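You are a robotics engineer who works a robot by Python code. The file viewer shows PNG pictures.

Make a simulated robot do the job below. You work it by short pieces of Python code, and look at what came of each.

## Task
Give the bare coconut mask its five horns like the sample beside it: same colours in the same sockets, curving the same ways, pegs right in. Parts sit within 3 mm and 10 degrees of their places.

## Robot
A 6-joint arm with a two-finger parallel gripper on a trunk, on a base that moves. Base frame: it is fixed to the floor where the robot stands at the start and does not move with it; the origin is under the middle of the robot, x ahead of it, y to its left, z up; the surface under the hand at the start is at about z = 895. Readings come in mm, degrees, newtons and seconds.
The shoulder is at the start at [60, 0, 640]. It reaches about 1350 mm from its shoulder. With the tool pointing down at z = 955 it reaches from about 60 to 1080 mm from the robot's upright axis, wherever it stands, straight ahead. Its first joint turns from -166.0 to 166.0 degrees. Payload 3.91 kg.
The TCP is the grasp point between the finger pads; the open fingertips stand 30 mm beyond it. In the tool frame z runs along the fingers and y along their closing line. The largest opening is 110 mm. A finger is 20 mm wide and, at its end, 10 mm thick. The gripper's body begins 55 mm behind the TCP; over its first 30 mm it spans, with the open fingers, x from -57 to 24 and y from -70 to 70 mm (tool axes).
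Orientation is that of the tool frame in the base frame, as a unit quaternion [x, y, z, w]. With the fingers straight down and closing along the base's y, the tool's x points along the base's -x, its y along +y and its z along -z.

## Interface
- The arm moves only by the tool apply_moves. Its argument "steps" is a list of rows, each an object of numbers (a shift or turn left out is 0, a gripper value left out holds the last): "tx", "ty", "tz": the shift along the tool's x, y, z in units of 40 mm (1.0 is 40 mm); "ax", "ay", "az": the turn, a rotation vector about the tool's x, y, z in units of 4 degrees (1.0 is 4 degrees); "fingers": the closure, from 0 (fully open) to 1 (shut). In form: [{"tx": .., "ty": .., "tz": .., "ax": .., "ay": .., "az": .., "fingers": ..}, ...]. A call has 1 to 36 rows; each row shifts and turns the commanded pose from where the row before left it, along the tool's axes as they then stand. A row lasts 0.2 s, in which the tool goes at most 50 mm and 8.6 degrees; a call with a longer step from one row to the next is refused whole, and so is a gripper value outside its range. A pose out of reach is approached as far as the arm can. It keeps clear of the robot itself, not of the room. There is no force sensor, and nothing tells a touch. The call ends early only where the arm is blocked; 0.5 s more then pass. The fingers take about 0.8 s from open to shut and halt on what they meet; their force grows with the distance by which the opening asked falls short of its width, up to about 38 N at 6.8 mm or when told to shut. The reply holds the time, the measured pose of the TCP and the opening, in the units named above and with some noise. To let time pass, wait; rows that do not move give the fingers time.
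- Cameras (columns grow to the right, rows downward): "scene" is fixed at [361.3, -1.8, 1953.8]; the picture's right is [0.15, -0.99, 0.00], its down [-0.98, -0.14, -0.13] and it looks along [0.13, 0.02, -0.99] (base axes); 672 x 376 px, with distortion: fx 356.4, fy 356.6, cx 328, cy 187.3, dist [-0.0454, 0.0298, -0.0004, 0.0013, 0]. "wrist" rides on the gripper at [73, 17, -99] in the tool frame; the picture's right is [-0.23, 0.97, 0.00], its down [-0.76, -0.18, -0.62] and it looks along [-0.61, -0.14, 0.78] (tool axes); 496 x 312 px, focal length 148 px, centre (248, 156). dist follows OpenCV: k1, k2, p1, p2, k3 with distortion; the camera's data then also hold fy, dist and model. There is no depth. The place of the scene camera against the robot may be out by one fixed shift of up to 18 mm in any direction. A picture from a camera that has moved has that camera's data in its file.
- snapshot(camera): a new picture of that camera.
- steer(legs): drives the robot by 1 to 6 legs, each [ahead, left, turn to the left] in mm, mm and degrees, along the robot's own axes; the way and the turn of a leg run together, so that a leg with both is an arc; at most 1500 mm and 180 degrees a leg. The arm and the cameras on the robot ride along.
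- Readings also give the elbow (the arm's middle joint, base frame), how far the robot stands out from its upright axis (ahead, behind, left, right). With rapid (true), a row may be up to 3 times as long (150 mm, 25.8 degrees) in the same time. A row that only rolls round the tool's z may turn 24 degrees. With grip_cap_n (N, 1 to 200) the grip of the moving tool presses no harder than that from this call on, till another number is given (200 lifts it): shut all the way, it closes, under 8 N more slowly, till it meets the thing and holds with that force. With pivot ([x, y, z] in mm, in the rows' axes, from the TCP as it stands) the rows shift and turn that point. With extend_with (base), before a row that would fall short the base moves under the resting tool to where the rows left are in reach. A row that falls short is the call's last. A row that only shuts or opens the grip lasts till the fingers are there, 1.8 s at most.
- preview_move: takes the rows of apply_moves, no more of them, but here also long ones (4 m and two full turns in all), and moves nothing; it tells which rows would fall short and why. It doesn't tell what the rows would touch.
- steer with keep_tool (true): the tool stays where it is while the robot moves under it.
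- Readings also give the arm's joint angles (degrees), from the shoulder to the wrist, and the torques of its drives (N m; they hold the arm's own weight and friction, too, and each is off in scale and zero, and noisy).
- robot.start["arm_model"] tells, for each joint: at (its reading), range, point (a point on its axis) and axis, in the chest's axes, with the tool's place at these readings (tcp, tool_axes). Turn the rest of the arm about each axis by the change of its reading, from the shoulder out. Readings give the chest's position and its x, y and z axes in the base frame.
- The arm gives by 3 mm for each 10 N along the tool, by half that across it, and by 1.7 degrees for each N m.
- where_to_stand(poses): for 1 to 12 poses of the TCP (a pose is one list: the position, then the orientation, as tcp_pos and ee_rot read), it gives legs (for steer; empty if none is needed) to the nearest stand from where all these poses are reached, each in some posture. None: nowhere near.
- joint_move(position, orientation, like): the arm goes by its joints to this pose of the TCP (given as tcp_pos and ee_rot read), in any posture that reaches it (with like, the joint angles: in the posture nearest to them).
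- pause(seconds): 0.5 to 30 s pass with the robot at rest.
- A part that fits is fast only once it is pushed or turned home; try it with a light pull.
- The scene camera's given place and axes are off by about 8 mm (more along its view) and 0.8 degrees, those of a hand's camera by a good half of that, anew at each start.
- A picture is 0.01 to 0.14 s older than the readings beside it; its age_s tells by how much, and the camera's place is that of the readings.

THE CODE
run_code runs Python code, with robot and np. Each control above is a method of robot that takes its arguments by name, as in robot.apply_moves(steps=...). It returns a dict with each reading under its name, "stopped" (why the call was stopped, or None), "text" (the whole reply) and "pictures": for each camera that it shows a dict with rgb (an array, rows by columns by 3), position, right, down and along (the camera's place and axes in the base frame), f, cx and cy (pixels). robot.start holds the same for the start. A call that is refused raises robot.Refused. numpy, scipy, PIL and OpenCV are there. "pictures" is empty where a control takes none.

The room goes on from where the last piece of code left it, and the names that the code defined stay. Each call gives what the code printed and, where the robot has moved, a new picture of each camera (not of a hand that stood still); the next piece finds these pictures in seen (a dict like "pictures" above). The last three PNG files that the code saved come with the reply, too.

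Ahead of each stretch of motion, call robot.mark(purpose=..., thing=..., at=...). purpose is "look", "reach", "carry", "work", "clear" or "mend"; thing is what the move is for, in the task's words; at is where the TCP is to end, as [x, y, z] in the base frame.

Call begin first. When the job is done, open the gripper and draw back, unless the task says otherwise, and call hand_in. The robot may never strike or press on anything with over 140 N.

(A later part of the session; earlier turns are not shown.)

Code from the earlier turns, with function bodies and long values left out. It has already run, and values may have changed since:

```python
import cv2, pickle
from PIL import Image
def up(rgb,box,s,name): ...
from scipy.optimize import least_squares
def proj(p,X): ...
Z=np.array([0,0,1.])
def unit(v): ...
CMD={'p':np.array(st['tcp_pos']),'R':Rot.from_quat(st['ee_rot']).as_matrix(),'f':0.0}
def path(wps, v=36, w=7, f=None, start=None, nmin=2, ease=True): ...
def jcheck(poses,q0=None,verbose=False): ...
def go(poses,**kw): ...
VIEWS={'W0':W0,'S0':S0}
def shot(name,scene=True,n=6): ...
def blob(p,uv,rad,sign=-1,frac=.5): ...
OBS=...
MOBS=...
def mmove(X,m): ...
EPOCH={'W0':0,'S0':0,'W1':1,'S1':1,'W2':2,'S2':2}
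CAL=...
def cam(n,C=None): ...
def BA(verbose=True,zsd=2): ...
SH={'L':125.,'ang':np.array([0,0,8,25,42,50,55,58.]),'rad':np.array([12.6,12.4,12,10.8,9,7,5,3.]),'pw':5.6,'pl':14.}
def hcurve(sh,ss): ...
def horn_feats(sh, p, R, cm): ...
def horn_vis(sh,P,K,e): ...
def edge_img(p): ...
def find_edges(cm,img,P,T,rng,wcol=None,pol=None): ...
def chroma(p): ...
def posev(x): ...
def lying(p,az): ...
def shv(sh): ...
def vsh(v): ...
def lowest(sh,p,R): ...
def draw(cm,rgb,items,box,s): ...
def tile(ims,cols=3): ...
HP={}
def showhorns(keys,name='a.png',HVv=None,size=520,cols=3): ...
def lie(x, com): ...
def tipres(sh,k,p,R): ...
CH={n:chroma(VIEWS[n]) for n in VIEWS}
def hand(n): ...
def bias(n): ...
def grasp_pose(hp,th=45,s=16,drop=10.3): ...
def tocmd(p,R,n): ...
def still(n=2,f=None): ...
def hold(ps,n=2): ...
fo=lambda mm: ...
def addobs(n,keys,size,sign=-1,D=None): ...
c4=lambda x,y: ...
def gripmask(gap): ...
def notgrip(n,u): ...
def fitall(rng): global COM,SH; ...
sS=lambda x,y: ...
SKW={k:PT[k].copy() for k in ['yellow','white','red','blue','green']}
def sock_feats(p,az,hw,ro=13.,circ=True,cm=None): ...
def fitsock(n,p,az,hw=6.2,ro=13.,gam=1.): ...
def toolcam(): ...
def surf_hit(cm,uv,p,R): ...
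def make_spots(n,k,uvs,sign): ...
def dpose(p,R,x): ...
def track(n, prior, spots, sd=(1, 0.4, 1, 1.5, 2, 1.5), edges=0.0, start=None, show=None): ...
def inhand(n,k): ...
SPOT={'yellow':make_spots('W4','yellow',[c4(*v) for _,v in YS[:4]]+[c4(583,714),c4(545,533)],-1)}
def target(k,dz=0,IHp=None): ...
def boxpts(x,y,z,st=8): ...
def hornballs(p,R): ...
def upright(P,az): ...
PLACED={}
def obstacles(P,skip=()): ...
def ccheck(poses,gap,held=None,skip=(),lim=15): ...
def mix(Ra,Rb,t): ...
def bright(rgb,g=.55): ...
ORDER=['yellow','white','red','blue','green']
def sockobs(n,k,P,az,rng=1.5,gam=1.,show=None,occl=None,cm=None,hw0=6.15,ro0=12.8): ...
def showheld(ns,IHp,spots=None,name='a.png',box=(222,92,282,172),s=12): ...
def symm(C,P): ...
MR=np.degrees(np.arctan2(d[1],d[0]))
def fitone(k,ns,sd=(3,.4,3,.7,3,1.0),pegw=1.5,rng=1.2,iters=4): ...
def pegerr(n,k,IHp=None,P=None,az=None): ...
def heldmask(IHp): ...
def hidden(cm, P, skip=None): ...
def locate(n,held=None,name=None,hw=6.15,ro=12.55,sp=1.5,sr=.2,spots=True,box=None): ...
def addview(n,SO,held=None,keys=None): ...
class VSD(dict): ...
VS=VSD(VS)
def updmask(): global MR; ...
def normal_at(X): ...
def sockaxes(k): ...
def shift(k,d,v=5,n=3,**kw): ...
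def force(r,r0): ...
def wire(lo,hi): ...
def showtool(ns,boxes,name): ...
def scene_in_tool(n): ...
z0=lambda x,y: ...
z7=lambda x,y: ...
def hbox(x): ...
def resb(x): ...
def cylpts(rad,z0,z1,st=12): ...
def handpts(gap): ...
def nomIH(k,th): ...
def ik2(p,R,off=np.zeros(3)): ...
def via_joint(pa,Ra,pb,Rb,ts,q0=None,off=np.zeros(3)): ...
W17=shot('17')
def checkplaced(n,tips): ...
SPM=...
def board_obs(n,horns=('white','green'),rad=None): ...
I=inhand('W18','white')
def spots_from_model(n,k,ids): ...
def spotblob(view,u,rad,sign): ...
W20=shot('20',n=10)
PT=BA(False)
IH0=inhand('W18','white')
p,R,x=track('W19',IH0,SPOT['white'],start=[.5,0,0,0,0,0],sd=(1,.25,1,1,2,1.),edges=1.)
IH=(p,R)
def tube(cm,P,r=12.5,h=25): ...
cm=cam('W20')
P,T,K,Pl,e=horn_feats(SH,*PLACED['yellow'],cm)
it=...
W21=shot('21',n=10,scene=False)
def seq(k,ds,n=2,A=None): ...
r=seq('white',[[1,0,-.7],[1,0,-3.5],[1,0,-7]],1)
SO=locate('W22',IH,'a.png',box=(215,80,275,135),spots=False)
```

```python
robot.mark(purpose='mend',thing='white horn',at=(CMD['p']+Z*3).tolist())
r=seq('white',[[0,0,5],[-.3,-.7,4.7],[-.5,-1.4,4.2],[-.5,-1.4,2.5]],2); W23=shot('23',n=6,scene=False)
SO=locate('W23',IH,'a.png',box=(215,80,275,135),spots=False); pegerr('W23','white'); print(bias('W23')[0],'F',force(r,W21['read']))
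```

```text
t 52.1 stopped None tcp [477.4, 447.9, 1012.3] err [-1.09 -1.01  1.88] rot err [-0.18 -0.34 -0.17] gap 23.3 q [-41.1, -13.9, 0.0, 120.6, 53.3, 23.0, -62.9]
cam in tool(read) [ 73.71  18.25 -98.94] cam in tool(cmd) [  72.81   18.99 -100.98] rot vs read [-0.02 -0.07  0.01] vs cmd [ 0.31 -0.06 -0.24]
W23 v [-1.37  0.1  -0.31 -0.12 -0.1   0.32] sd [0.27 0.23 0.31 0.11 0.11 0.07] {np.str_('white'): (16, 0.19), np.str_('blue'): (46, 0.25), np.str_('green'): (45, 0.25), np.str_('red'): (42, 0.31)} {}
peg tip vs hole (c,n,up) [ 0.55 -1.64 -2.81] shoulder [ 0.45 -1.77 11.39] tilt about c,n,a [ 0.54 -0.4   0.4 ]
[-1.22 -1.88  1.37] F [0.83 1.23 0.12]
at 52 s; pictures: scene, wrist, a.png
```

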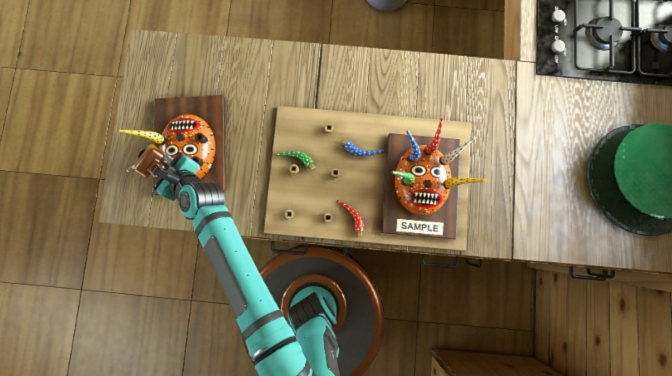

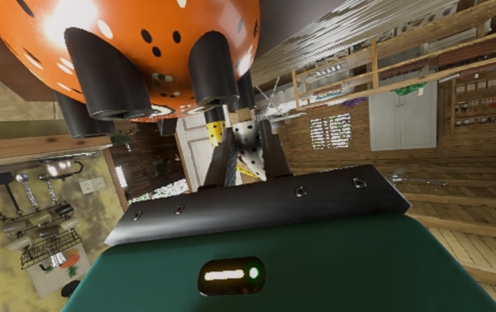

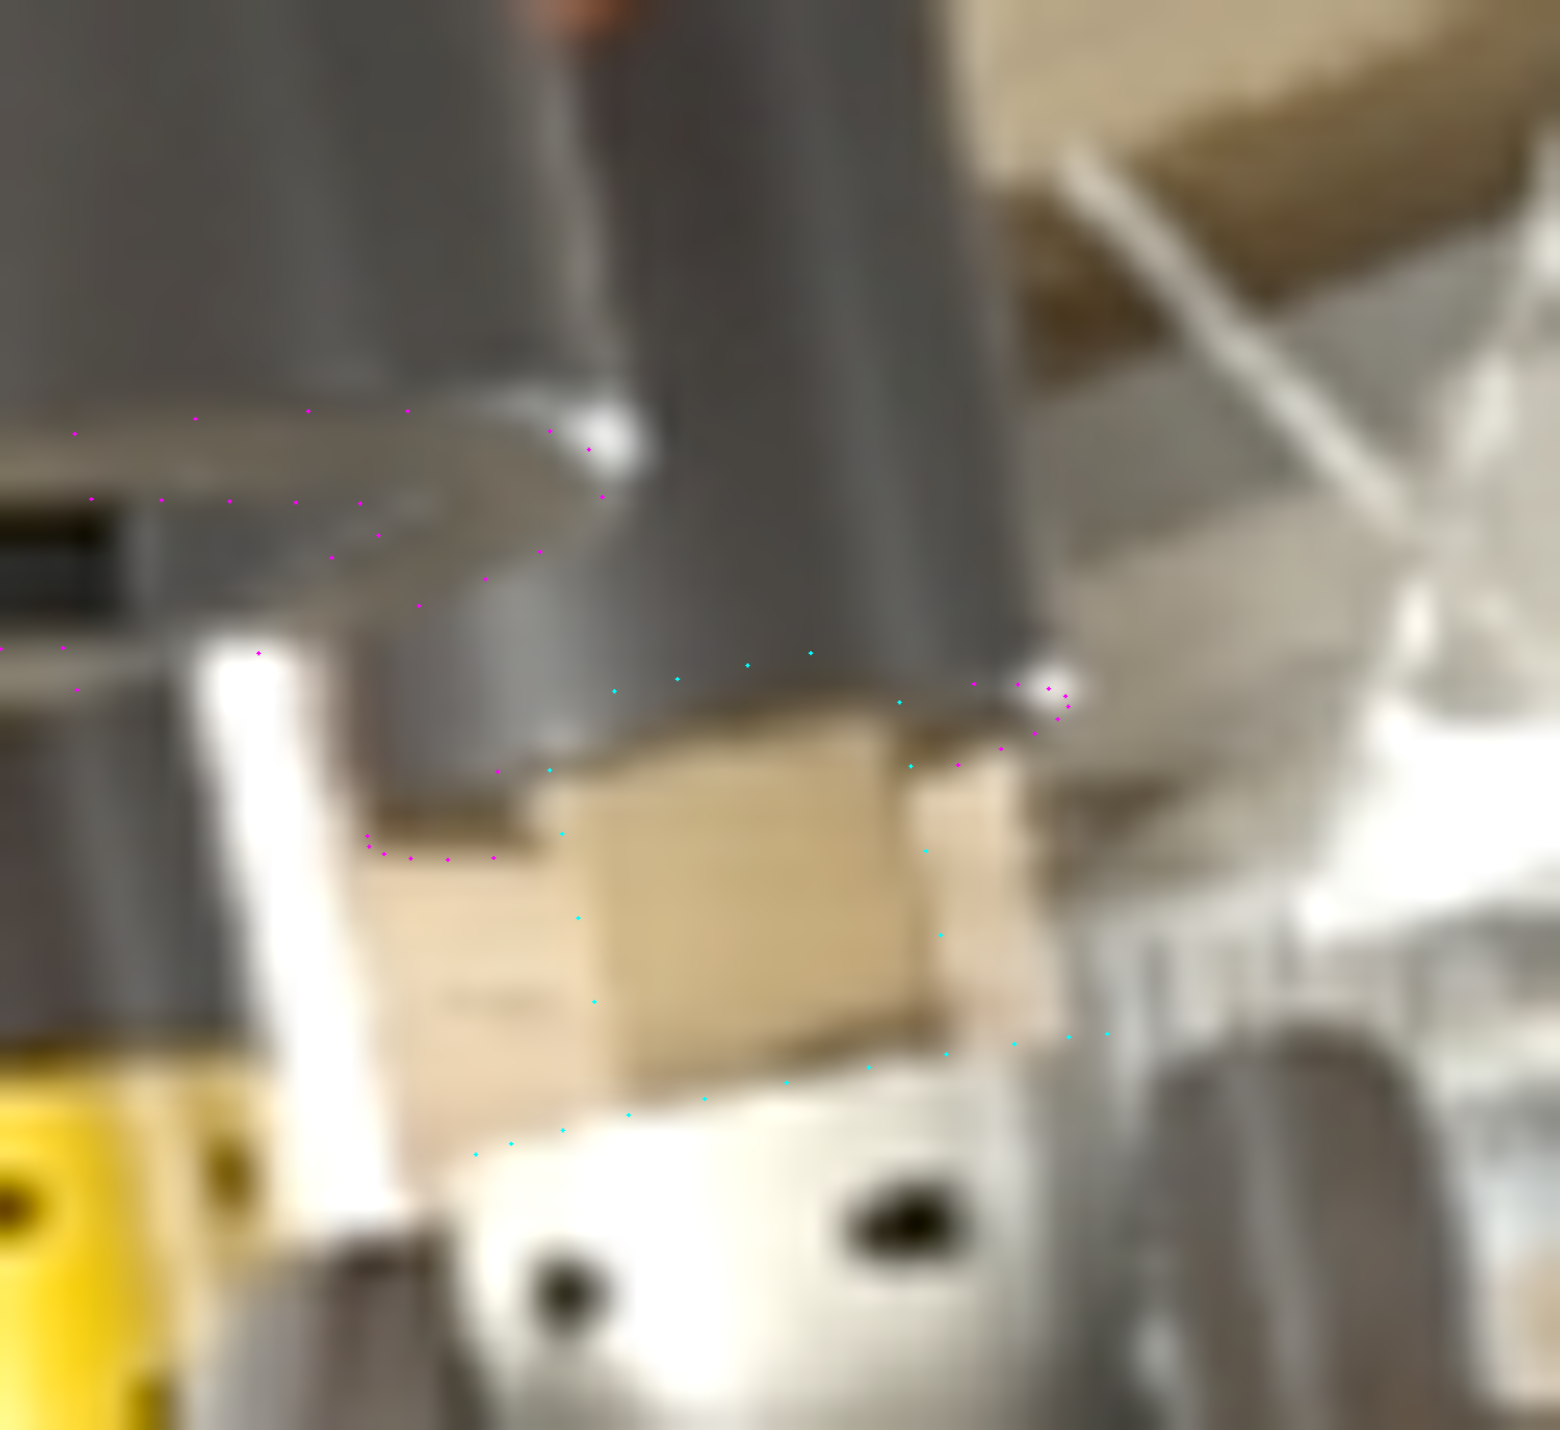

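```python
robot.mark(purpose='work',thing='white horn',at=(CMD['p']-Z*15.5).tolist())
r=seq('white',[[0,0,-4],[0,0,-8.5],[0,0,-12.5],[0,0,-15.5]],1); W24=shot('24',n=6)
SO=locate('W24',IH,'a.png',box=(205,75,285,145),spots=False); pegerr('W24','white'); print(bias('W24')[0],'F',force(r,W21['read']))
```

```text
t 53.2 stopped None tcp [477.6, 448.0, 999.7] err [-0.89 -0.91  4.78] rot err [ 0.54 -0.61 -0.32] gap 23.3 q [-41.0, -13.7, 0.0, 121.9, 58.1, 21.9, -67.7]
cam in tool(read) [ 71.62  16.47 -99.04] cam in tool(cmd) [  69.37   17.4  -101.36] rot vs read [-0.03 -0.01 -0.02] vs cmd [ 0.4  -0.77 -0.12]
W24 v [-0.53 -0.93  0.93  0.01  0.04  0.16] sd [0.52 0.28 0.74 0.15 0.17 0.09] {np.str_('blue'): (34, 0.59), np.str_('green'): (48, 0.55), np.str_('red'): (36, 0.38)} {}
peg tip vs hole (c,n,up) [  0.14  -4.79 -14.29] shoulder [ 0.05 -4.78 -0.09] tilt about c,n,a [-0.05 -0.36  0.41]
[0.63 0.19 5.19] F [ 2.42  3.62 10.93]
at 53 s; pictures: scene, wrist, a.png
```

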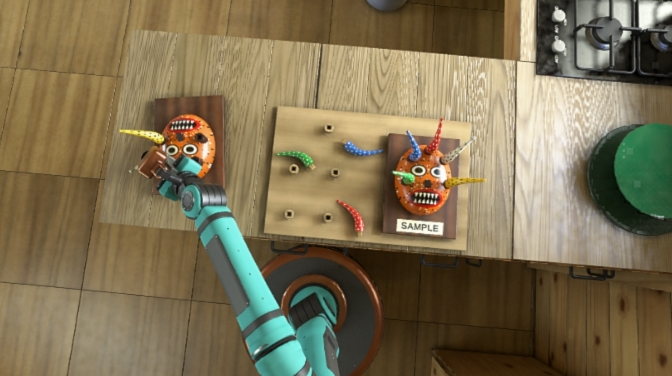

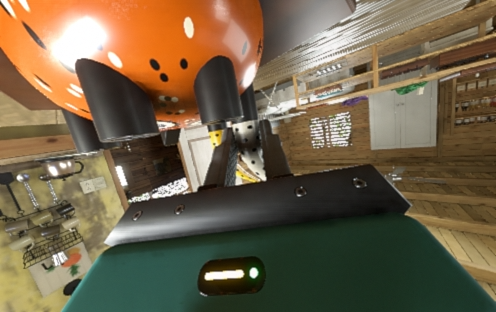

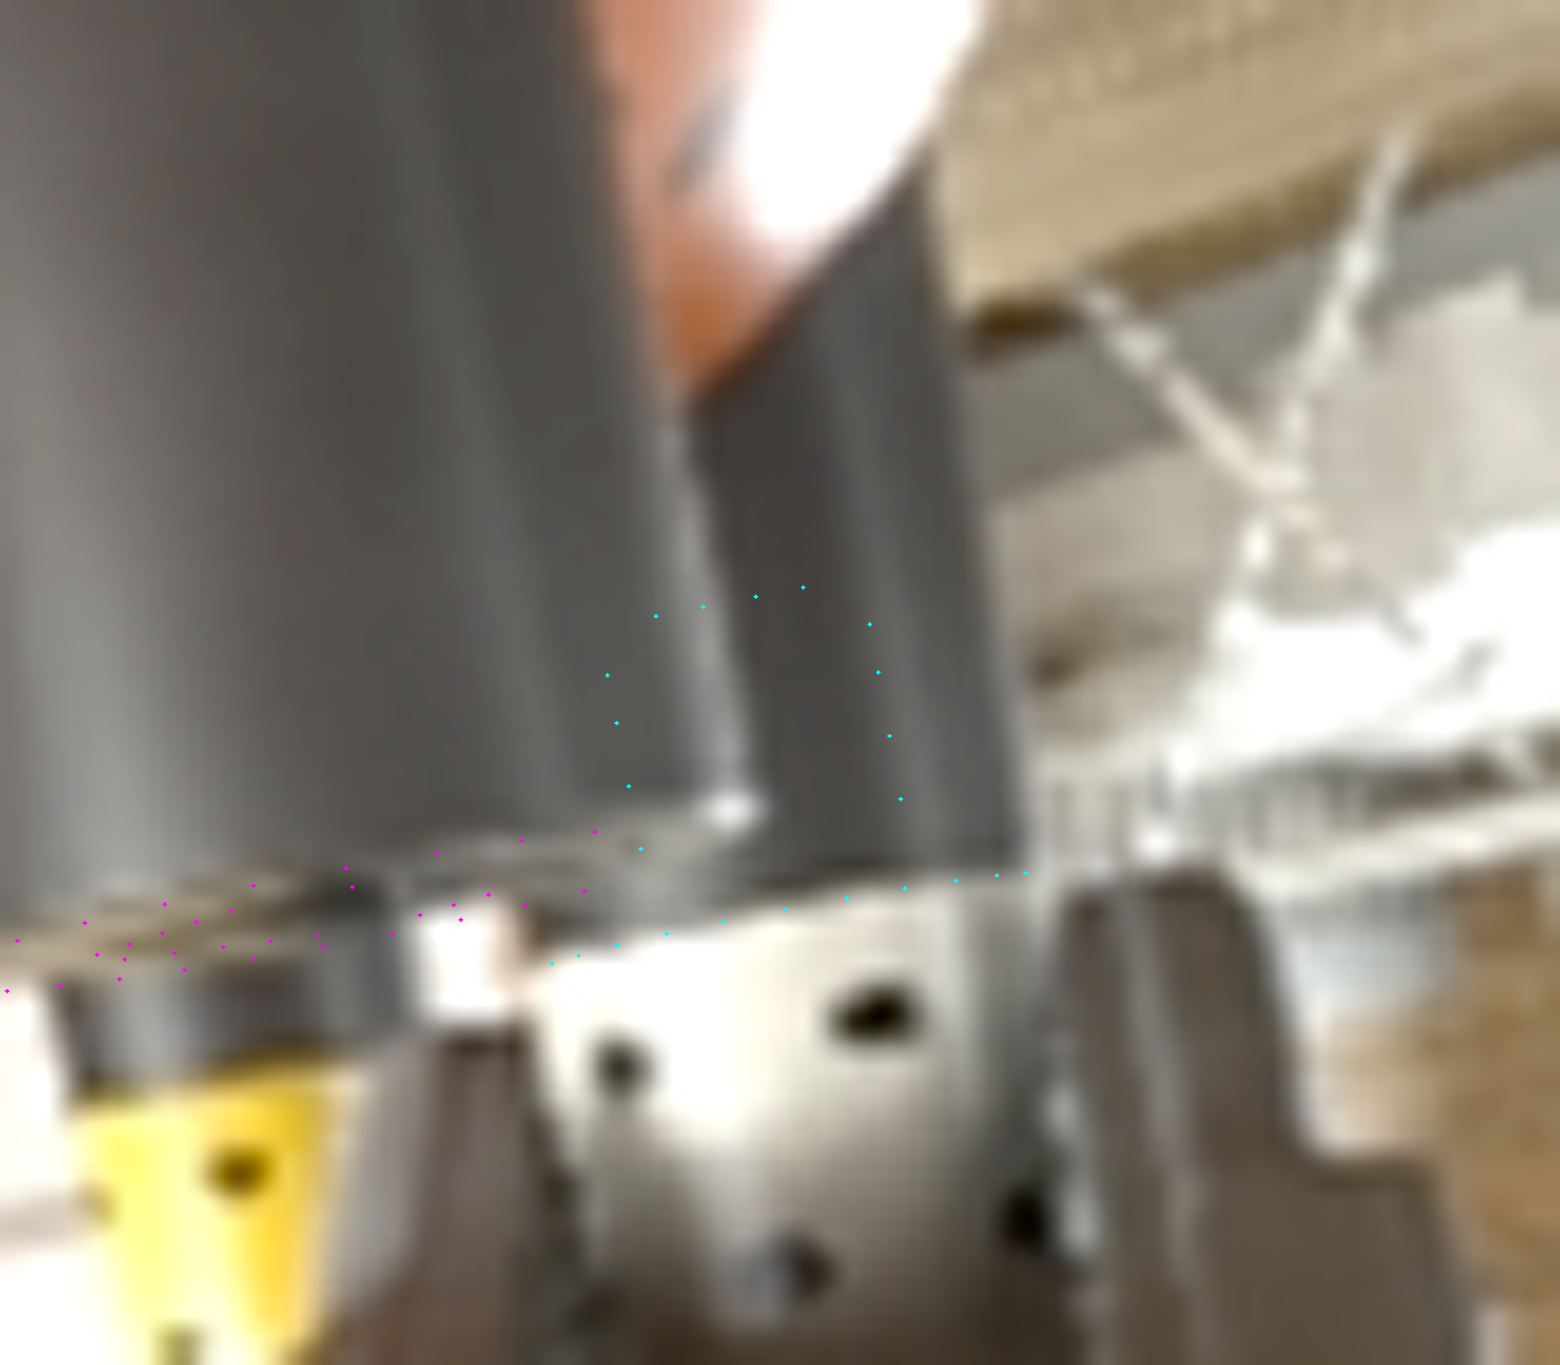

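```python
PLACED['white']=upright(SKW['white'],MR+45)
THR=36
def sfor(th,drop=10.5): # keep the finger's front corner 2.3 mm above the shoulder
    return 20*np.cos(np.radians(th))+2.3
gp,gR=grasp_pose(HP['red'],THR,s=sfor(THR),drop=10.5); print(gp, gR.T@(HP['red'][:3]-gp))
BIAS=np.array([-1,-1.5,1.5]); pre=gp-gR[:,2]*35+Z*20-BIAS
p0,R0=CMD['p']+Z*3.5,CMD['R']; p1=p0-R0[:,2]*50+Z*12
Rs=via_joint(p1,R0,pre,gR,[.25,.75])
ps=path([(p1,R0),(np.array([425,300,1075.]),Rs[0]),(np.array([420,20,1050.]),Rs[1]),(pre,gR)],start=(p0,R0)); print(len(ps)); jcheck(ps); ccheck(ps,44,lim=20); ccheck([(gp,gR)],38,skip=['l_red'],lim=25)
```

```text
[408.45 -93.63 938.44] [11.49 -0.   31.85]
qa [-39. -18.   0. 122.  50.  27. -59.] qb [  7. -10.   0. 113. -12. 111. -21.]
20
jmin [-41. -24.   0. 110. -12.  24. -63.] jmax [  7. -10.   0. 122.  54. 111. -21.] maxstep [4. 3. 0. 2. 7. 9. 7.] ok True
close: {('fing', 's_white'): (14.8, 0), ('fing', 'mask'): (19.4, 0), ('fing', 'p_white'): (9.4, 0), ('body', 'smp4'): (19.3, 19)}
close: {('hous', 'floor'): (21.7, 0), ('wrist', 'smp4'): (11.3, 0), ('fing', 'floor'): (2.8, 0)}
at 53 s; pictures: none, as the robot has not moved
```

```python
robot.mark(purpose='clear',thing='white horn',at=p0.tolist())
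r=go([(p0,R0,None),(p0,R0,fo(44))])
robot.mark(purpose='reach',thing='red horn',at=pre.tolist())
r=go(hold(ps,2)); W25=shot('25')
up(VIEWS['S25']['rgb'],(105,85,245,215),8,'a.png'); CH['W25']=chroma(W25)
board_obs('W25',horns=('green',)); print(bias('W25')[0])
showhorns(['red'],name='b.png',HVv={'red':['W25']},size=900)
```

```text
t 53.9 stopped None tcp [478.5, 446.9, 998.2] err [ 0.01 -2.01 -0.22] rot err [-0.01 -0.12 -0.12] gap 44.1 q [-41.0, -13.5, 0.0, 121.6, 56.4, 22.3, -65.9]
t 59.6 stopped None tcp [429.2, -89.7, 986.7] err [-0.31 -2.12  1.44] rot err [ 0.11 -0.25  0.1 ] gap 44.1 q [7.3, -9.8, 0.0, 112.8, -12.5, 110.6, -21.1]
cam in tool(read) [  72.59   17.04 -100.14] cam in tool(cmd) [  74.56   14.92 -100.52] rot vs read [ 0.12  0.08 -0.17] vs cmd [ 0.14 -0.19 -0.28]
W25 v [ 0.27  0.6   1.84 -0.04 -0.09  0.  ] sd [0.27 0.33 0.45 0.09 0.09 0.06] {'h4': [-0.04, -0.01], 'h5': [0.05, 0.02]}
[ 1.35 -2.02  0.34]
at 60 s; pictures: scene, wrist, a.png, b.png
```

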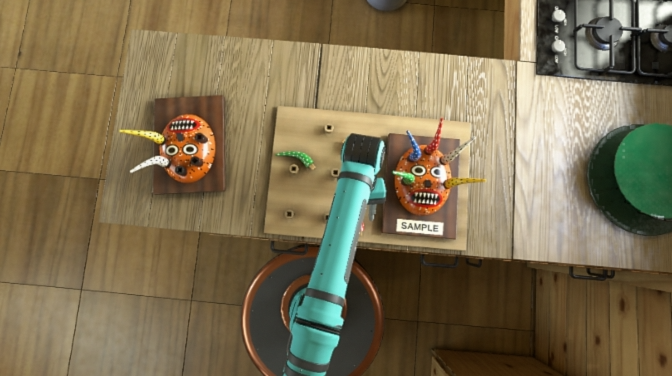

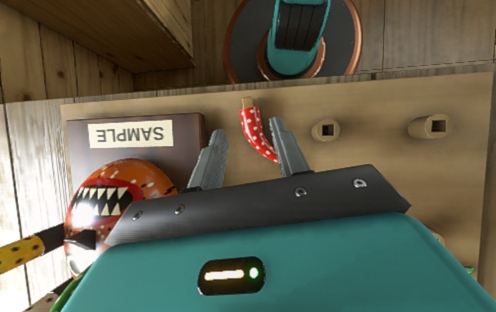

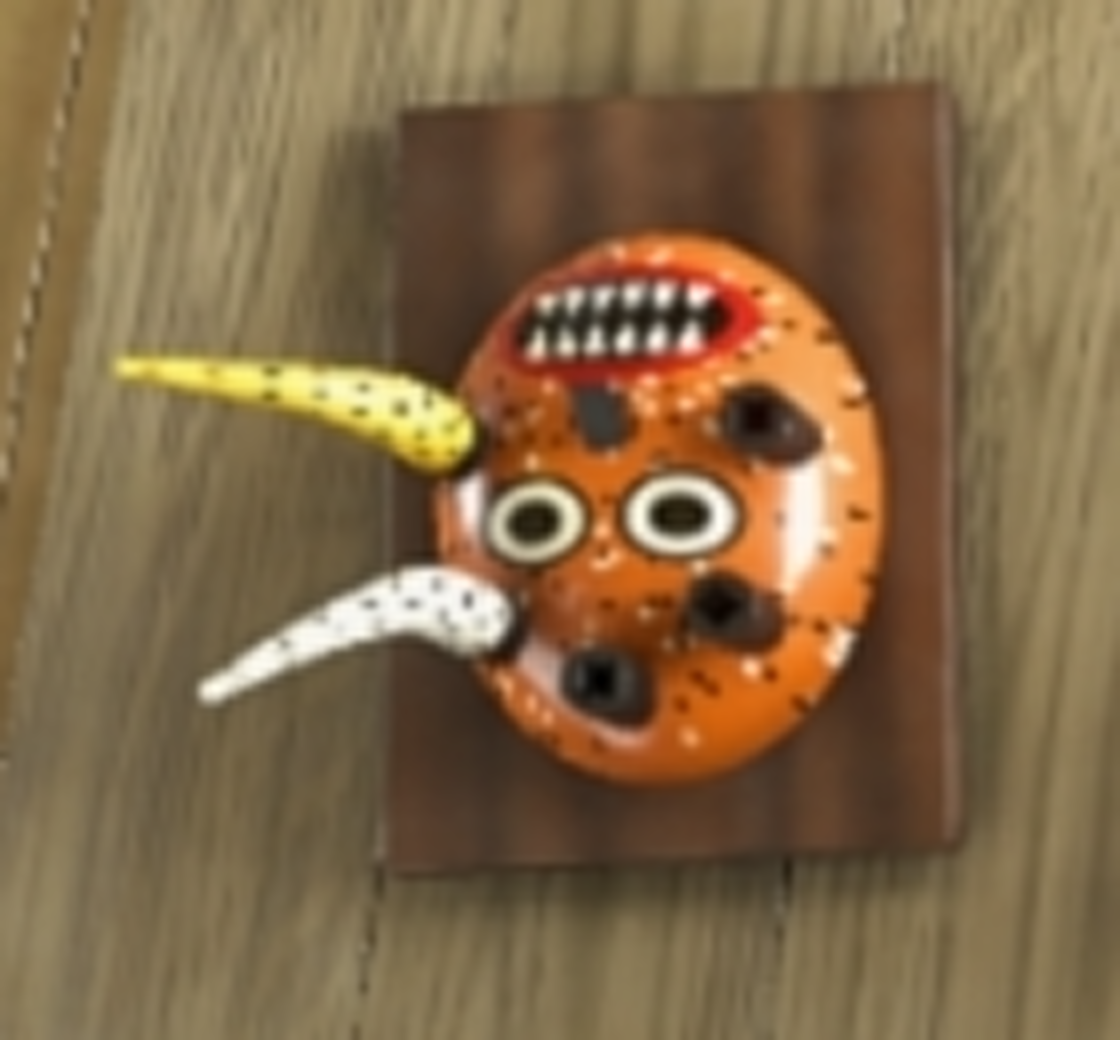

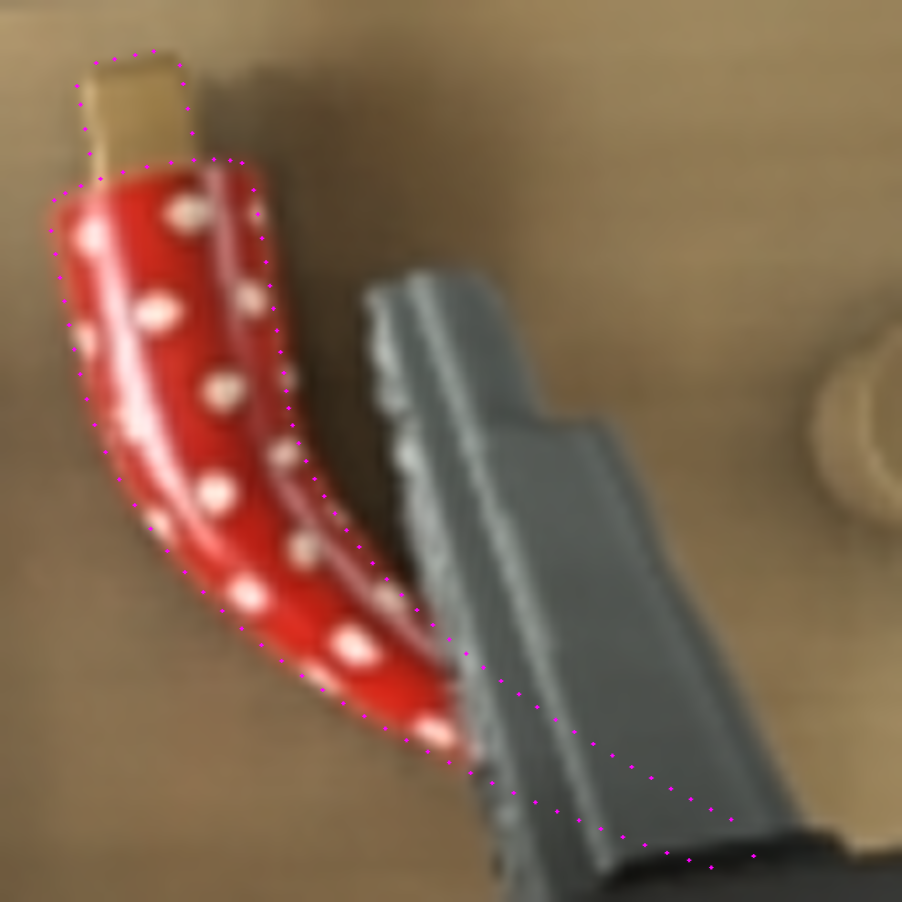

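```python
checkplaced('S25',{'yellow':np.array([105+113/8,85+367/8]),'white':np.array([105+202/8,85+695/8])})
HP['red']=fitone('red',['W25','S3'],sd=(3,.2,3,.3,3,.5))
gp,gR=grasp_pose(HP['red'],THR,s=sfor(THR)+.5,drop=10.5)
cp,cR=tocmd(gp,gR,'W25')
ps=path([(cp,cR)],v=18,f=fo(38))
robot.mark(purpose='reach',thing='red horn',at=cp.tolist())
r=go(hold(ps,2)); W26=shot('26',scene=False)
board_obs('W26',horns=()); CH['W26']=chroma(W26); print('bias',bias('W26')[0])
HP['red']=fitone('red',['W25','W26'],sd=(3,.2,3,.3,3,.5))
I=inhand('W26','red'); print(I[0],I[1].T)
showhorns(['red'],HVv={'red':['W26']},size=900)
```

```text
yellow tip off (c,n) at nominal height [1.89 0.1 ]
white tip off (c,n) at nominal height [ 0.95 -1.1 ]
red change [ 0.33  0.06  0.65 -0.01  0.16  0.21] sd [0.09 0.19 0.12 0.29 0.14 0.48] 60.728914474031875 187
t 61.1 stopped None tcp [407.0, -92.5, 940.3] err [-1.13 -1.55  2.22] rot err [ 0.17  0.02 -0.16] gap 38.3 q [8.1, -11.0, 0.0, 118.8, -12.4, 106.0, -20.4]
cam in tool(read) [ 72.81  16.94 -98.07] cam in tool(cmd) [ 75.31  15.31 -99.05] rot vs read [ 0.17 -0.1   0.1 ] vs cmd [-0.06 -0.12  0.13]
Traceback (most recent call last):
  File "code61", line 9, in <module>
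    board_obs('W26',horns=()); CH['W26']=chroma(W26); print('bias',bias('W26')[0])
    ~~~~~~~~~^^^^^^^^^^^^^^^^
  File "code50", line 35, in board_obs
    r=least_squares(res,x); x=r.x
  File "code50", line 34, in res
    cm=c_(z); e=np.concatenate([(proj(cm,PT[k])[0]-u)/s for k,u,s in O]); return np.r_[np.sign(e)*np.sqrt(np.log1p(e*e)*2),z[:3]/.9,z[3:]/.1]
                ~~~~~~~~~~~~~~^^^^^^^^^^^^^^^^^^^^^^^^^^^^^^^^^^^^^^^^^^
ValueError: need at least one array to concatenate
at 61 s; pictures: scene, wrist
```

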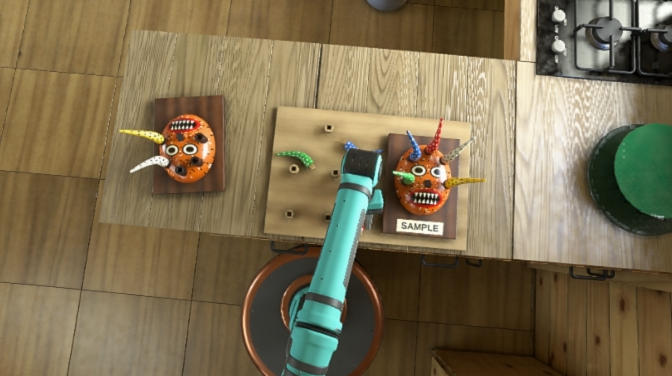

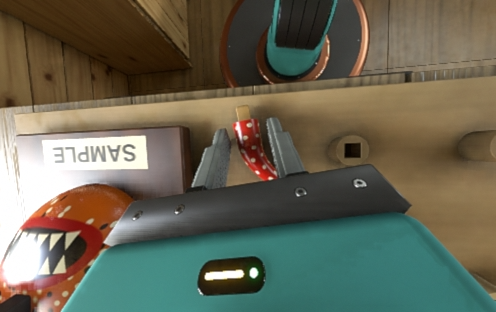

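```python
CH['W26']=chroma(W26)
def holder_obs(n,k):
    cm=cam(n); V=VIEWS[n]; img=V['rgb'].astype(np.float32); z=PT[k][:2].copy()
    for rng in (4,2.5,1.3,1.3):
        P,T,K=sock_feats(np.r_[z,PT[k][2]],3.5,6.1,12.85); q,nn,s=find_edges(cm,img,P,T,rng); v=(s>6)&notgrip(n,q)
        if rng>2: v&=K!='ci'
        z=least_squares(lambda y:((proj(cm,sock_feats(np.r_[y,PT[k][2]],3.5,6.1,12.85)[0])-q)*nn).sum(1)[v]/.2,z,loss='cauchy').x
    print(n,k,z-PT[k][:2]); OBS[k]=[o for o in OBS[k] if o[0]!=n]+[(n,proj(cm,np.r_[z,PT[k][2]])[0])]
holder_obs('W26','h5')
up(W25['rgb'],(50,95,215,165),9,'a.png'); up(W26['rgb'],(5,100,205,180),7.5,'b.png'); up(W17['rgb'],(400,170,496,240),9,'c.png')
```

```text
W26 h5 [-1.55  0.  ]
at 61 s; pictures: a.png, b.png, c.png
```

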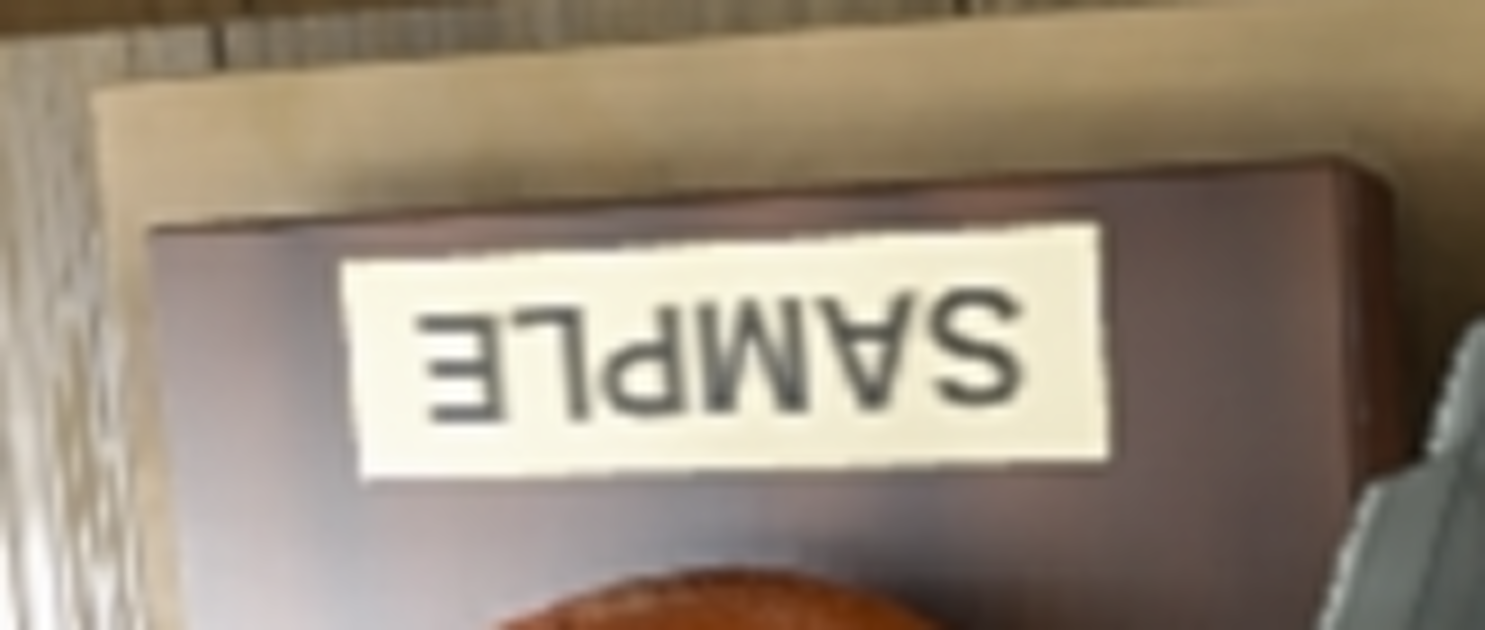

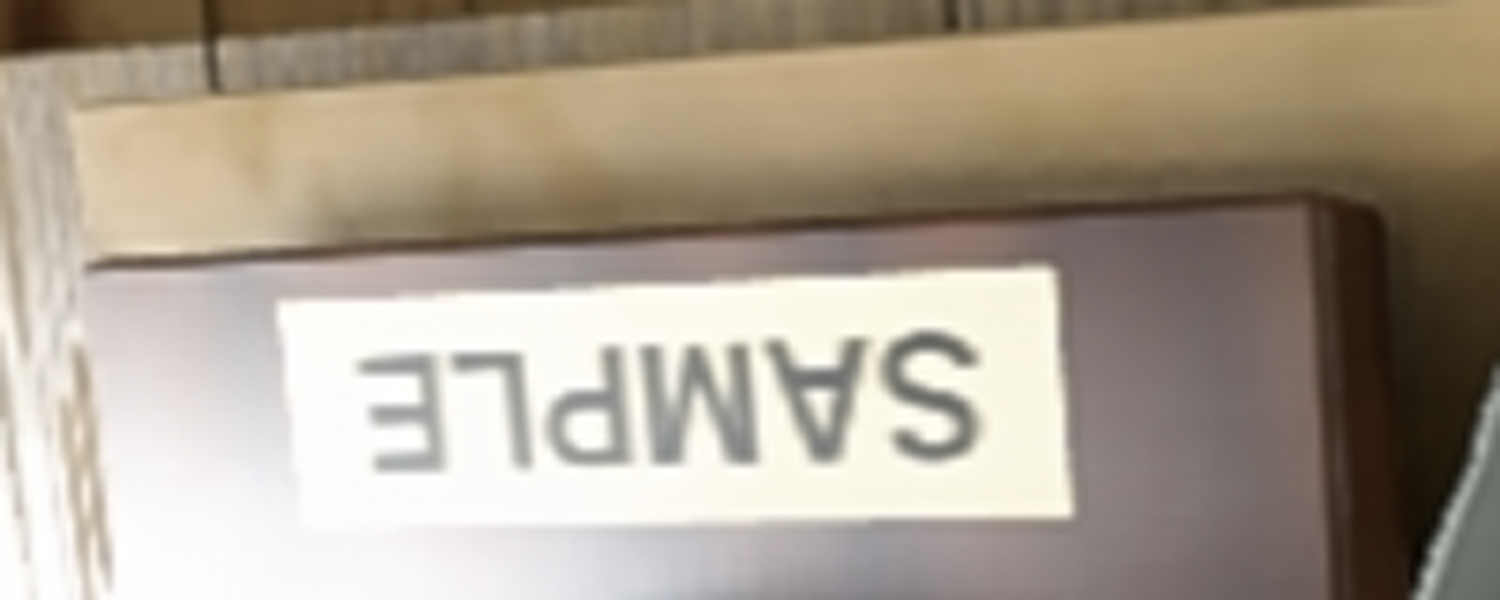

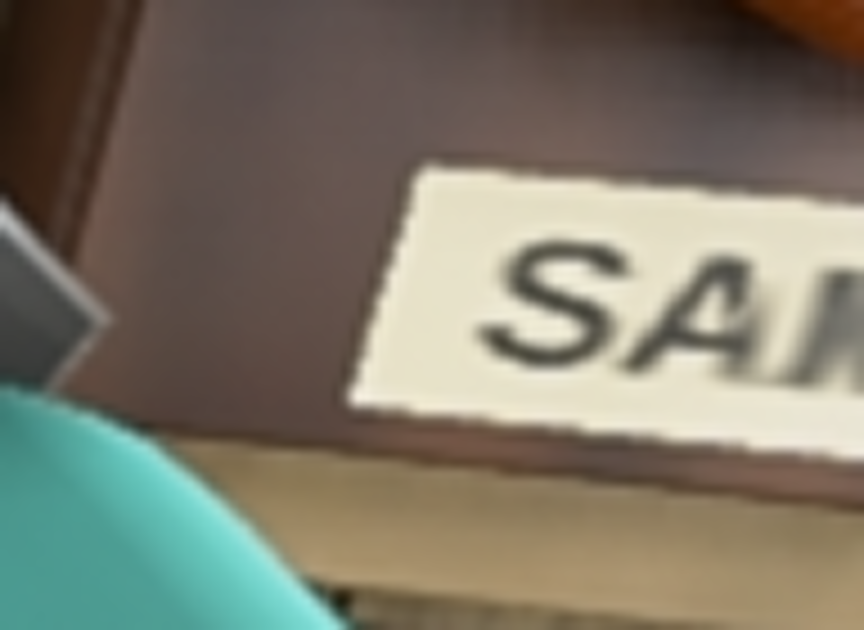

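```python
la=lambda x,y:np.array([50+x/9,95+y/9]); lb=lambda x,y:np.array([5+x/7.5,100+y/7.5]); lc=lambda x,y:np.array([400+x/9,170+y/9])
OBS['lab1']=[('W25',la(1100,221)),('W26',lb(1056,264)),('W17',lc(346,404)),('S3',sS(209,1052))]
OBS['lab2']=[('W25',la(1111,461)),('W26',lb(1076,519)),('W17',lc(419,163)),('S3',sS(217,950))]
OBS['lab3']=[('W25',la(339,261)),('W26',lb(276,301)),('S3',sS(584,1083))]
OBS['lab4']=[('W25',la(362,479)),('W26',lb(303,528)),('S3',sS(590,981))]
OBS['matd']=[('W25',la(92,90)),('W26',lb(70,110))]
p,R=posev(HP['red']); CAL['v']['W26']=np.array([0,-1.2,.8,0,0,0.])
for i in (1,2,3,7):
    X=R@SPM[i]+p; OBS['rs%d'%i]=[(n,spotblob(VIEWS[n],proj(cam(n),X)[0],3,1)) for n in ('W25','W26')]
PT=BA(False); updmask()
for k in ['lab1','lab2','lab3','lab4','h4','h5','rs1','rs2','rs3','rs7']: print(k,PT[k],[(n,(proj(cam(n),PT[k])[0]-u).round(1).tolist()) for n,u in OBS[k]])
HP['white']=fitone('white',['W3','W4','W17','W18']); print('white z',HP['white'][2])
HP['red'][2]=HP['white'][2]
HP['red']=fitone('red',['W25','W26'],sd=(3,.2,3,.3,3,.5)); print(HP['red'][:3])
I=inhand('W26','red'); print(I[0],I[1].T)
SPOT['red']=spots_from_model('W26','red',[0,1,2,3,6,7])
showhorns(['red'],HVv={'red':['W26']},size=900)
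```

```text
{'w': array([-0.53,  0.84, -0.12, -0.38,  0.23,  0.21]), 's': array([  3.38,  -3.09, -21.23,  -0.4 ,   0.22,   0.1 ]), 'm': array([[-28.48, -93.64,  -1.18],
       [-28.55, -93.51,  -1.32],
       [ -3.56, -11.32,  -0.36]]), 'zt': np.float64(894.6680353620625), 'v': {'W0': array([ 0.13, -0.94,  0.09, -0.06, -0.04, -0.04]), 'W1': array([-0.12, -0.08, -0.82,  0.01, -0.14,  0.07]), 'W17': array([-0.3 ,  0.29, -0.44, -0.03,  0.11,  0.04]), 'W18': array([-0.48, -0.07,  0.29, -0.04,  0.02,  0.  ]), 'W2': array([-0.57,  1.56,  0.  ,  0.06, -0.01, -0.07]), 'W20': array([-1.38,  1.61,  0.07,  0.17, -0.23,  0.19]), 'W25': array([-0.15, -0.01,  0.42,  0.  , -0.08,  0.04]), 'W26': array([-0.18,  0.5 , -0.43, -0.02,  0.04,  0.01]), 'W3': array([ 1.16, -0.95,  0.84, -0.02,  0.03,  0.  ]), 'W4': array([ 0.45, -0.28, -0.38,  0.02,  0.03, -0.01]), 'W6': array([ 0.86,  0.12,  0.29, -0.03,  0.01,  0.  ]), 'W7': array([-0.79, -0.86, -0.28,  0.07, -0.05,  0.01])}} 240.43658009020794 
sd [0.32 0.33 0.6  0.05 0.05 0.07 2.08 1.87 1.56 0.11 0.12 0.07 0.73]
101.25036082283233 {'yellow': array([546.89, 488.37, 977.23]), 'white': array([485.43, 462.82, 976.3 ]), 'red': array([470.43, 416.02, 976.02]), 'blue': array([502.21, 378.57, 976.29]), 'green': array([568.73, 378.44, 977.25])}
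lab1 [ 395.53 -200.69  925.1 ] [('W25', [-0.0, 0.1]), ('W26', [0.0, -0.1]), ('W17', [-0.0, 0.1]), ('S3', [0.1, -0.3])]
lab2 [ 430.56 -198.86  924.7 ] [('W25', [0.2, -0.1]), ('W26', [-0.1, -0.1]), ('W17', [0.1, -0.2]), ('S3', [-0.1, 0.0])]
lab3 [ 403.41 -333.74  924.  ] [('W25', [0.0, -0.0]), ('W26', [-0.0, -0.0]), ('S3', [0.0, -0.0])]
lab4 [ 438.49 -331.81  923.7 ] [('W25', [-0.1, 0.0]), ('W26', [0.1, 0.1]), ('S3', [-0.1, 0.3])]
h4 [398.45 104.14 927.18] [('S3', [-0.1, 0.0]), ('W3', [-0.0, 0.0]), ('W4', [0.0, -0.1]), ('W25', [-0.0, -0.0])]
h5 [405.38  -5.63 927.36] [('S3', [-0.1, -0.1]), ('W3', [-0.0, -0.3]), ('W4', [0.2, 0.5]), ('W25', [-0.0, 0.0]), ('W26', [0.0, 0.1])]
rs1 [399.04 -97.3  942.61] [('W25', [0.3, 0.0]), ('W26', [-0.2, -0.0])]
rs2 [405.44 -89.05 932.71] [('W25', [0.1, 0.0]), ('W26', [-0.0, -0.0])]
rs3 [416.95 -89.64 933.36] [('W25', [-0.3, -0.0]), ('W26', [0.2, 0.0])]
rs7 [422.72 -79.07 931.16] [('W25', [-0.1, 0.0]), ('W26', [0.1, -0.0])]
white change [-0.19  0.07  0.23  0.01 -0.06 -0.02] sd [0.06 0.07 0.05 0.14 0.11 0.32] 68.85531511511925 325
white z 919.3108515613286
red change [ 0.17  0.12 -0.7  -0.02  0.67  0.2 ] sd [0.07 0.19 0.09 0.28 0.14 0.48] 48.65544474513352 132
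[380.97 -99.35 919.43]
[ 9.93 -0.46 32.62] [[-0.04  0.99  0.1 ]
 [ 0.56  0.1  -0.82]
 [-0.83  0.02 -0.56]]
spots vs model [[-0.2, 0.0, -0.2], [-0.4, -0.2, -0.6], [-0.3, 0.0, -0.1], [-0.3, -0.1, -0.1], [-0.5, 0.5, -0.2], [0.2, -0.3, -0.2]]
at 61 s; pictures: a.png
```

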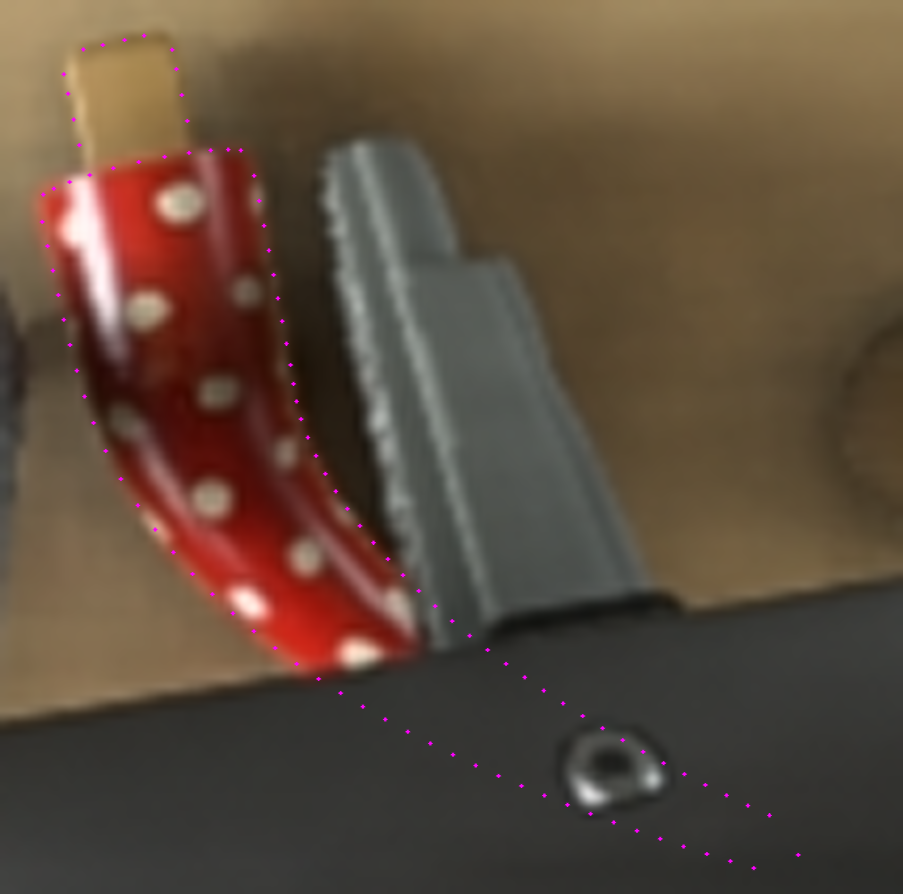

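```python
for i in (1,2,3,7): OBS.pop('rs%d'%i)
robot.mark(purpose='reach',thing='red horn',at=CMD['p'].tolist())
r=go(still(1,1.0)); W27=shot('27',scene=False)
IH0=inhand('W26','red'); p,R,x=track('W27',IH0,SPOT['red'],start=[.7,0,0,0,0,0],sd=(1,.25,1,1,2,1.),edges=.7); IH=(p,R); print(p,R.T)
showheld(['W27'],IH,SPOT['red'][0])
NB=-1.4
def aim(k,dz,c=0.,n=None):
    tp,tR=target(k,dz); return tp+sockaxes(k)@np.array([c,NB if n is None else n,0]),tR
tp,tR=aim('red',14.2+20); tp=tp-np.array([-.8,-2.2,1.2])
p0,R0=CMD['p'],CMD['R']; p1=p0+Z*40+[-3,3,0]
Rs=via_joint(p1,R0,tp,tR,[.15,.55,.9])
ps=path([(p1,R0),(np.array([405,-20,1040.]),Rs[0]),(np.array([430,190,1075.]),Rs[1]),(np.array([466,365,1062.]),Rs[2]),(tp,tR)],w=7.5); print(len(ps),tp); jcheck(ps); ccheck(ps,23,IH,skip=['l_red'],lim=22)
```

```text
t 61.6 stopped None tcp [407.0, -92.8, 940.3] err [-1.13 -1.85  2.22] rot err [ 0.17  0.02 -0.16] gap 23.3 q [8.2, -10.9, 0.0, 118.8, -12.4, 106.0, -20.5]
cam in tool(read) [ 72.65  16.9  -98.18] cam in tool(cmd) [ 75.2   14.97 -99.12] rot vs read [ 0.15 -0.05  0.08] vs cmd [-0.08 -0.07  0.11]
W27 change [ 0.33  0.01 -0.28  1.2  -1.29 -0.1 ] sd [0.17 0.24 0.14 0.7  0.22 0.78] spot res [-0.21 -0.01  0.02  0.54 -0.28 -0.18  0.   -0.22  0.34  0.11  0.29  0.7 ]
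[10.15 -0.14 32.8 ] [[-0.06  0.99  0.08]
 [ 0.54  0.1  -0.83]
 [-0.84 -0.   -0.54]]
qa [  8. -12.   0. 116. -13. 110. -21.] qb [-27.  -7.   0. 110.  59.  75. -97.]
20 [ 477.22  398.52 1035.4 ]
jmin [-27. -16.   0. 107. -13.  75. -97.] jmax [  8.  -7.   0. 118.  59. 114. -21.] maxstep [3. 1. 0. 3. 5. 4. 8.] ok True
close: {('wrist', 'smp4'): (16.9, 0), ('fing', 'floor'): (19.6, 0), ('horn', 'floor'): (14.9, 0), ('horn', 's_red'): (17.5, 19)}
at 62 s; pictures: scene, wrist, a.png
```

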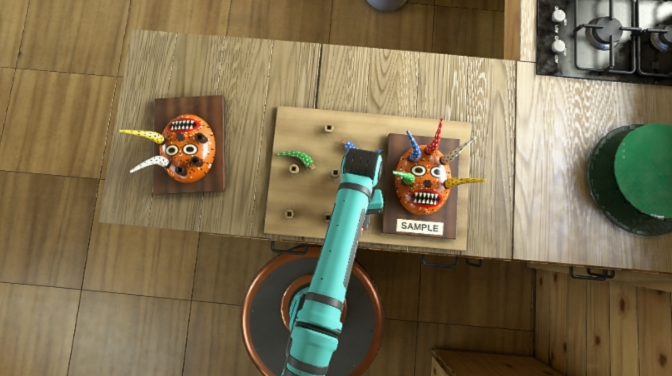

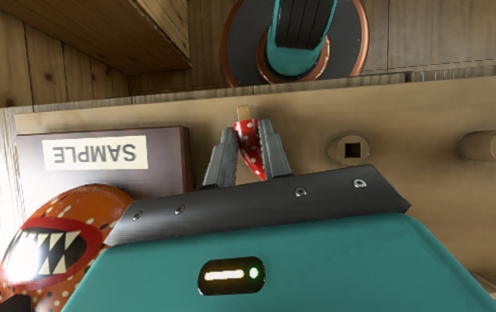

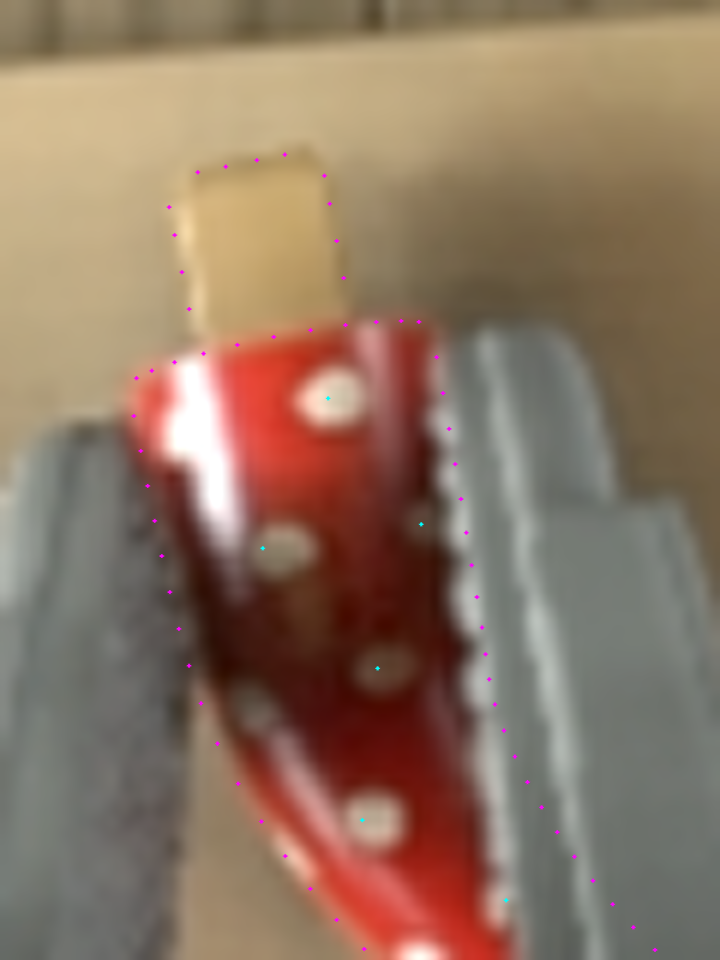

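```python
def spotblob(view,u,rad,sign):
    if sign>0:
        for i in range(2): u=blob(view,u,4.0,1)
        return u
    s=6; n=17; x0=int(u[0]-8); y0=int(u[1]-8); rgb=view['rgb'][y0:y0+n,x0:x0+n].astype(np.float32); g=rgb[...,:2].mean(2)
    G=cv2.resize(g,None,fx=s,fy=s,interpolation=cv2.INTER_CUBIC); ker=cv2.getStructuringElement(cv2.MORPH_ELLIPSE,(41,41))
    bg=cv2.GaussianBlur(cv2.morphologyEx(G,cv2.MORPH_CLOSE,ker),(0,0),4); D=1-G/(bg+1)
    yy,xx=np.mgrid[:G.shape[0],:G.shape[1]]; U=x0+(xx+.5)/s; V=y0+(yy+.5)/s; d=np.hypot(U-u[0],V-u[1])
    i=np.argmax(np.where(d<2,D,-9)); pk=D.ravel()[i]; m=((D>pk*.5)&(d<4)).astype(np.uint8); lab=cv2.connectedComponents(m)[1]; m=lab==lab.ravel()[i]
    w=np.minimum((D-pk*.5),pk*.25)*m; return np.array([(U*w).sum(),(V*w).sum()])/w.sum()
SPOT['red']=spots_from_model('W26','red',[0,2,3])
p,R,x=track('W27',IH0,SPOT['red'],start=[.7,0,0,0,0,0],sd=(1,.2,1,.5,2,.6),edges=.7); IH=(p,R); print(p,R.T)
tp,tR=aim('red',14.2+20); tp=tp-np.array([-.8,-2.2,1.2])
Rs=via_joint(p1,R0,tp,tR,[.22,.6,.92])
ps=path([(p1,R0),(np.array([400,-15,1025.]),Rs[0]),(np.array([430,190,1072.]),Rs[1]),(np.array([466,365,1062.]),Rs[2]),(tp,tR)],w=7.5); jcheck(ps); ccheck(ps,23,IH,skip=['l_red'],lim=22)
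robot.mark(purpose='carry',thing='red horn',at=tp.tolist())
r=go(hold(ps,3)); W28=shot('28',n=10)
SO=locate('W28',IH,'a.png',box=(60,0,420,190)); track('W28',IH,SPOT['red'],sd=(1,.25,1,1,2,1.)); pegerr('W28','red'); print(bias('W28')[0])
showheld(['W27','W28'],IH,SPOT['red'][0],name='b.png')
```

```text
spots vs model [[-0.1, 0.0, -0.2], [-0.3, 0.0, -0.1], [-0.1, -0.1, 0.0]]
W27 change [ 0.38  0.09  0.11  0.01 -0.6  -0.08] sd [0.13 0.19 0.1  0.45 0.21 0.53] spot res [ 0.02  0.04 -0.18 -0.06 -0.   -0.08]
[ 9.87 -0.07 32.52] [[-0.05  0.99  0.09]
 [ 0.56  0.1  -0.82]
 [-0.83  0.01 -0.56]]
qa [  8. -12.   0. 116. -13. 110. -21.] qb [-27.  -7.   0. 110.  58.  75. -95.]
jmin [-27. -17.   0. 108. -13.  75. -95.] jmax [  8.  -7.   0. 118.  58. 112. -21.] maxstep [3. 2. 0. 3. 5. 4. 7.] ok True
close: {('wrist', 'smp4'): (16.8, 0), ('fing', 'floor'): (19.7, 0), ('horn', 'floor'): (16.6, 0), ('horn', 's_red'): (17.5, 19)}
t 66.8 stopped None tcp [476.9, 399.2, 1035.2] err [-0.55 -0.   -0.22] rot err [-0.05 -0.    0.2 ] gap 23.3 q [-26.8, -6.4, 0.0, 109.8, 57.7, 75.0, -95.7]
cam in tool(read) [ 74.16  17.29 -99.78] cam in tool(cmd) [ 74.2   17.37 -99.63] rot vs read [ 0.09  0.05 -0.01] vs cmd [-0.08  0.11 -0.11]
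W28 v [-0.14  0.3  -0.73 -0.34  0.05  0.13] sd [0.32 0.29 0.21 0.11 0.12 0.09] {np.str_('blue'): (51, 0.26), np.str_('green'): (50, 0.28), np.str_('red'): (50, 0.26)} {'sp5': [-0.53, 0.18], 'sp10': [1.13, -0.47], 'sp11': [0.24, 0.03], 'sp6': [-0.08, 0.48], 'sp3': [0.2, 0.47]}
W28 change [ 0.37 -0.03 -0.08  0.09 -0.56 -0.12] sd [0.24 0.24 0.15 0.82 0.28 0.98] spot res [-0.02 -0.05  3.75  0.29  0.01  0.  ]
peg tip vs hole (c,n,up) [-0.78 -1.58 19.03] shoulder [-0.8  -1.51 33.23] tilt about c,n,a [-0.25 -0.06  0.12]
[ 0.05 -2.03  0.14]
at 67 s; pictures: scene, wrist, a.png, b.png
```

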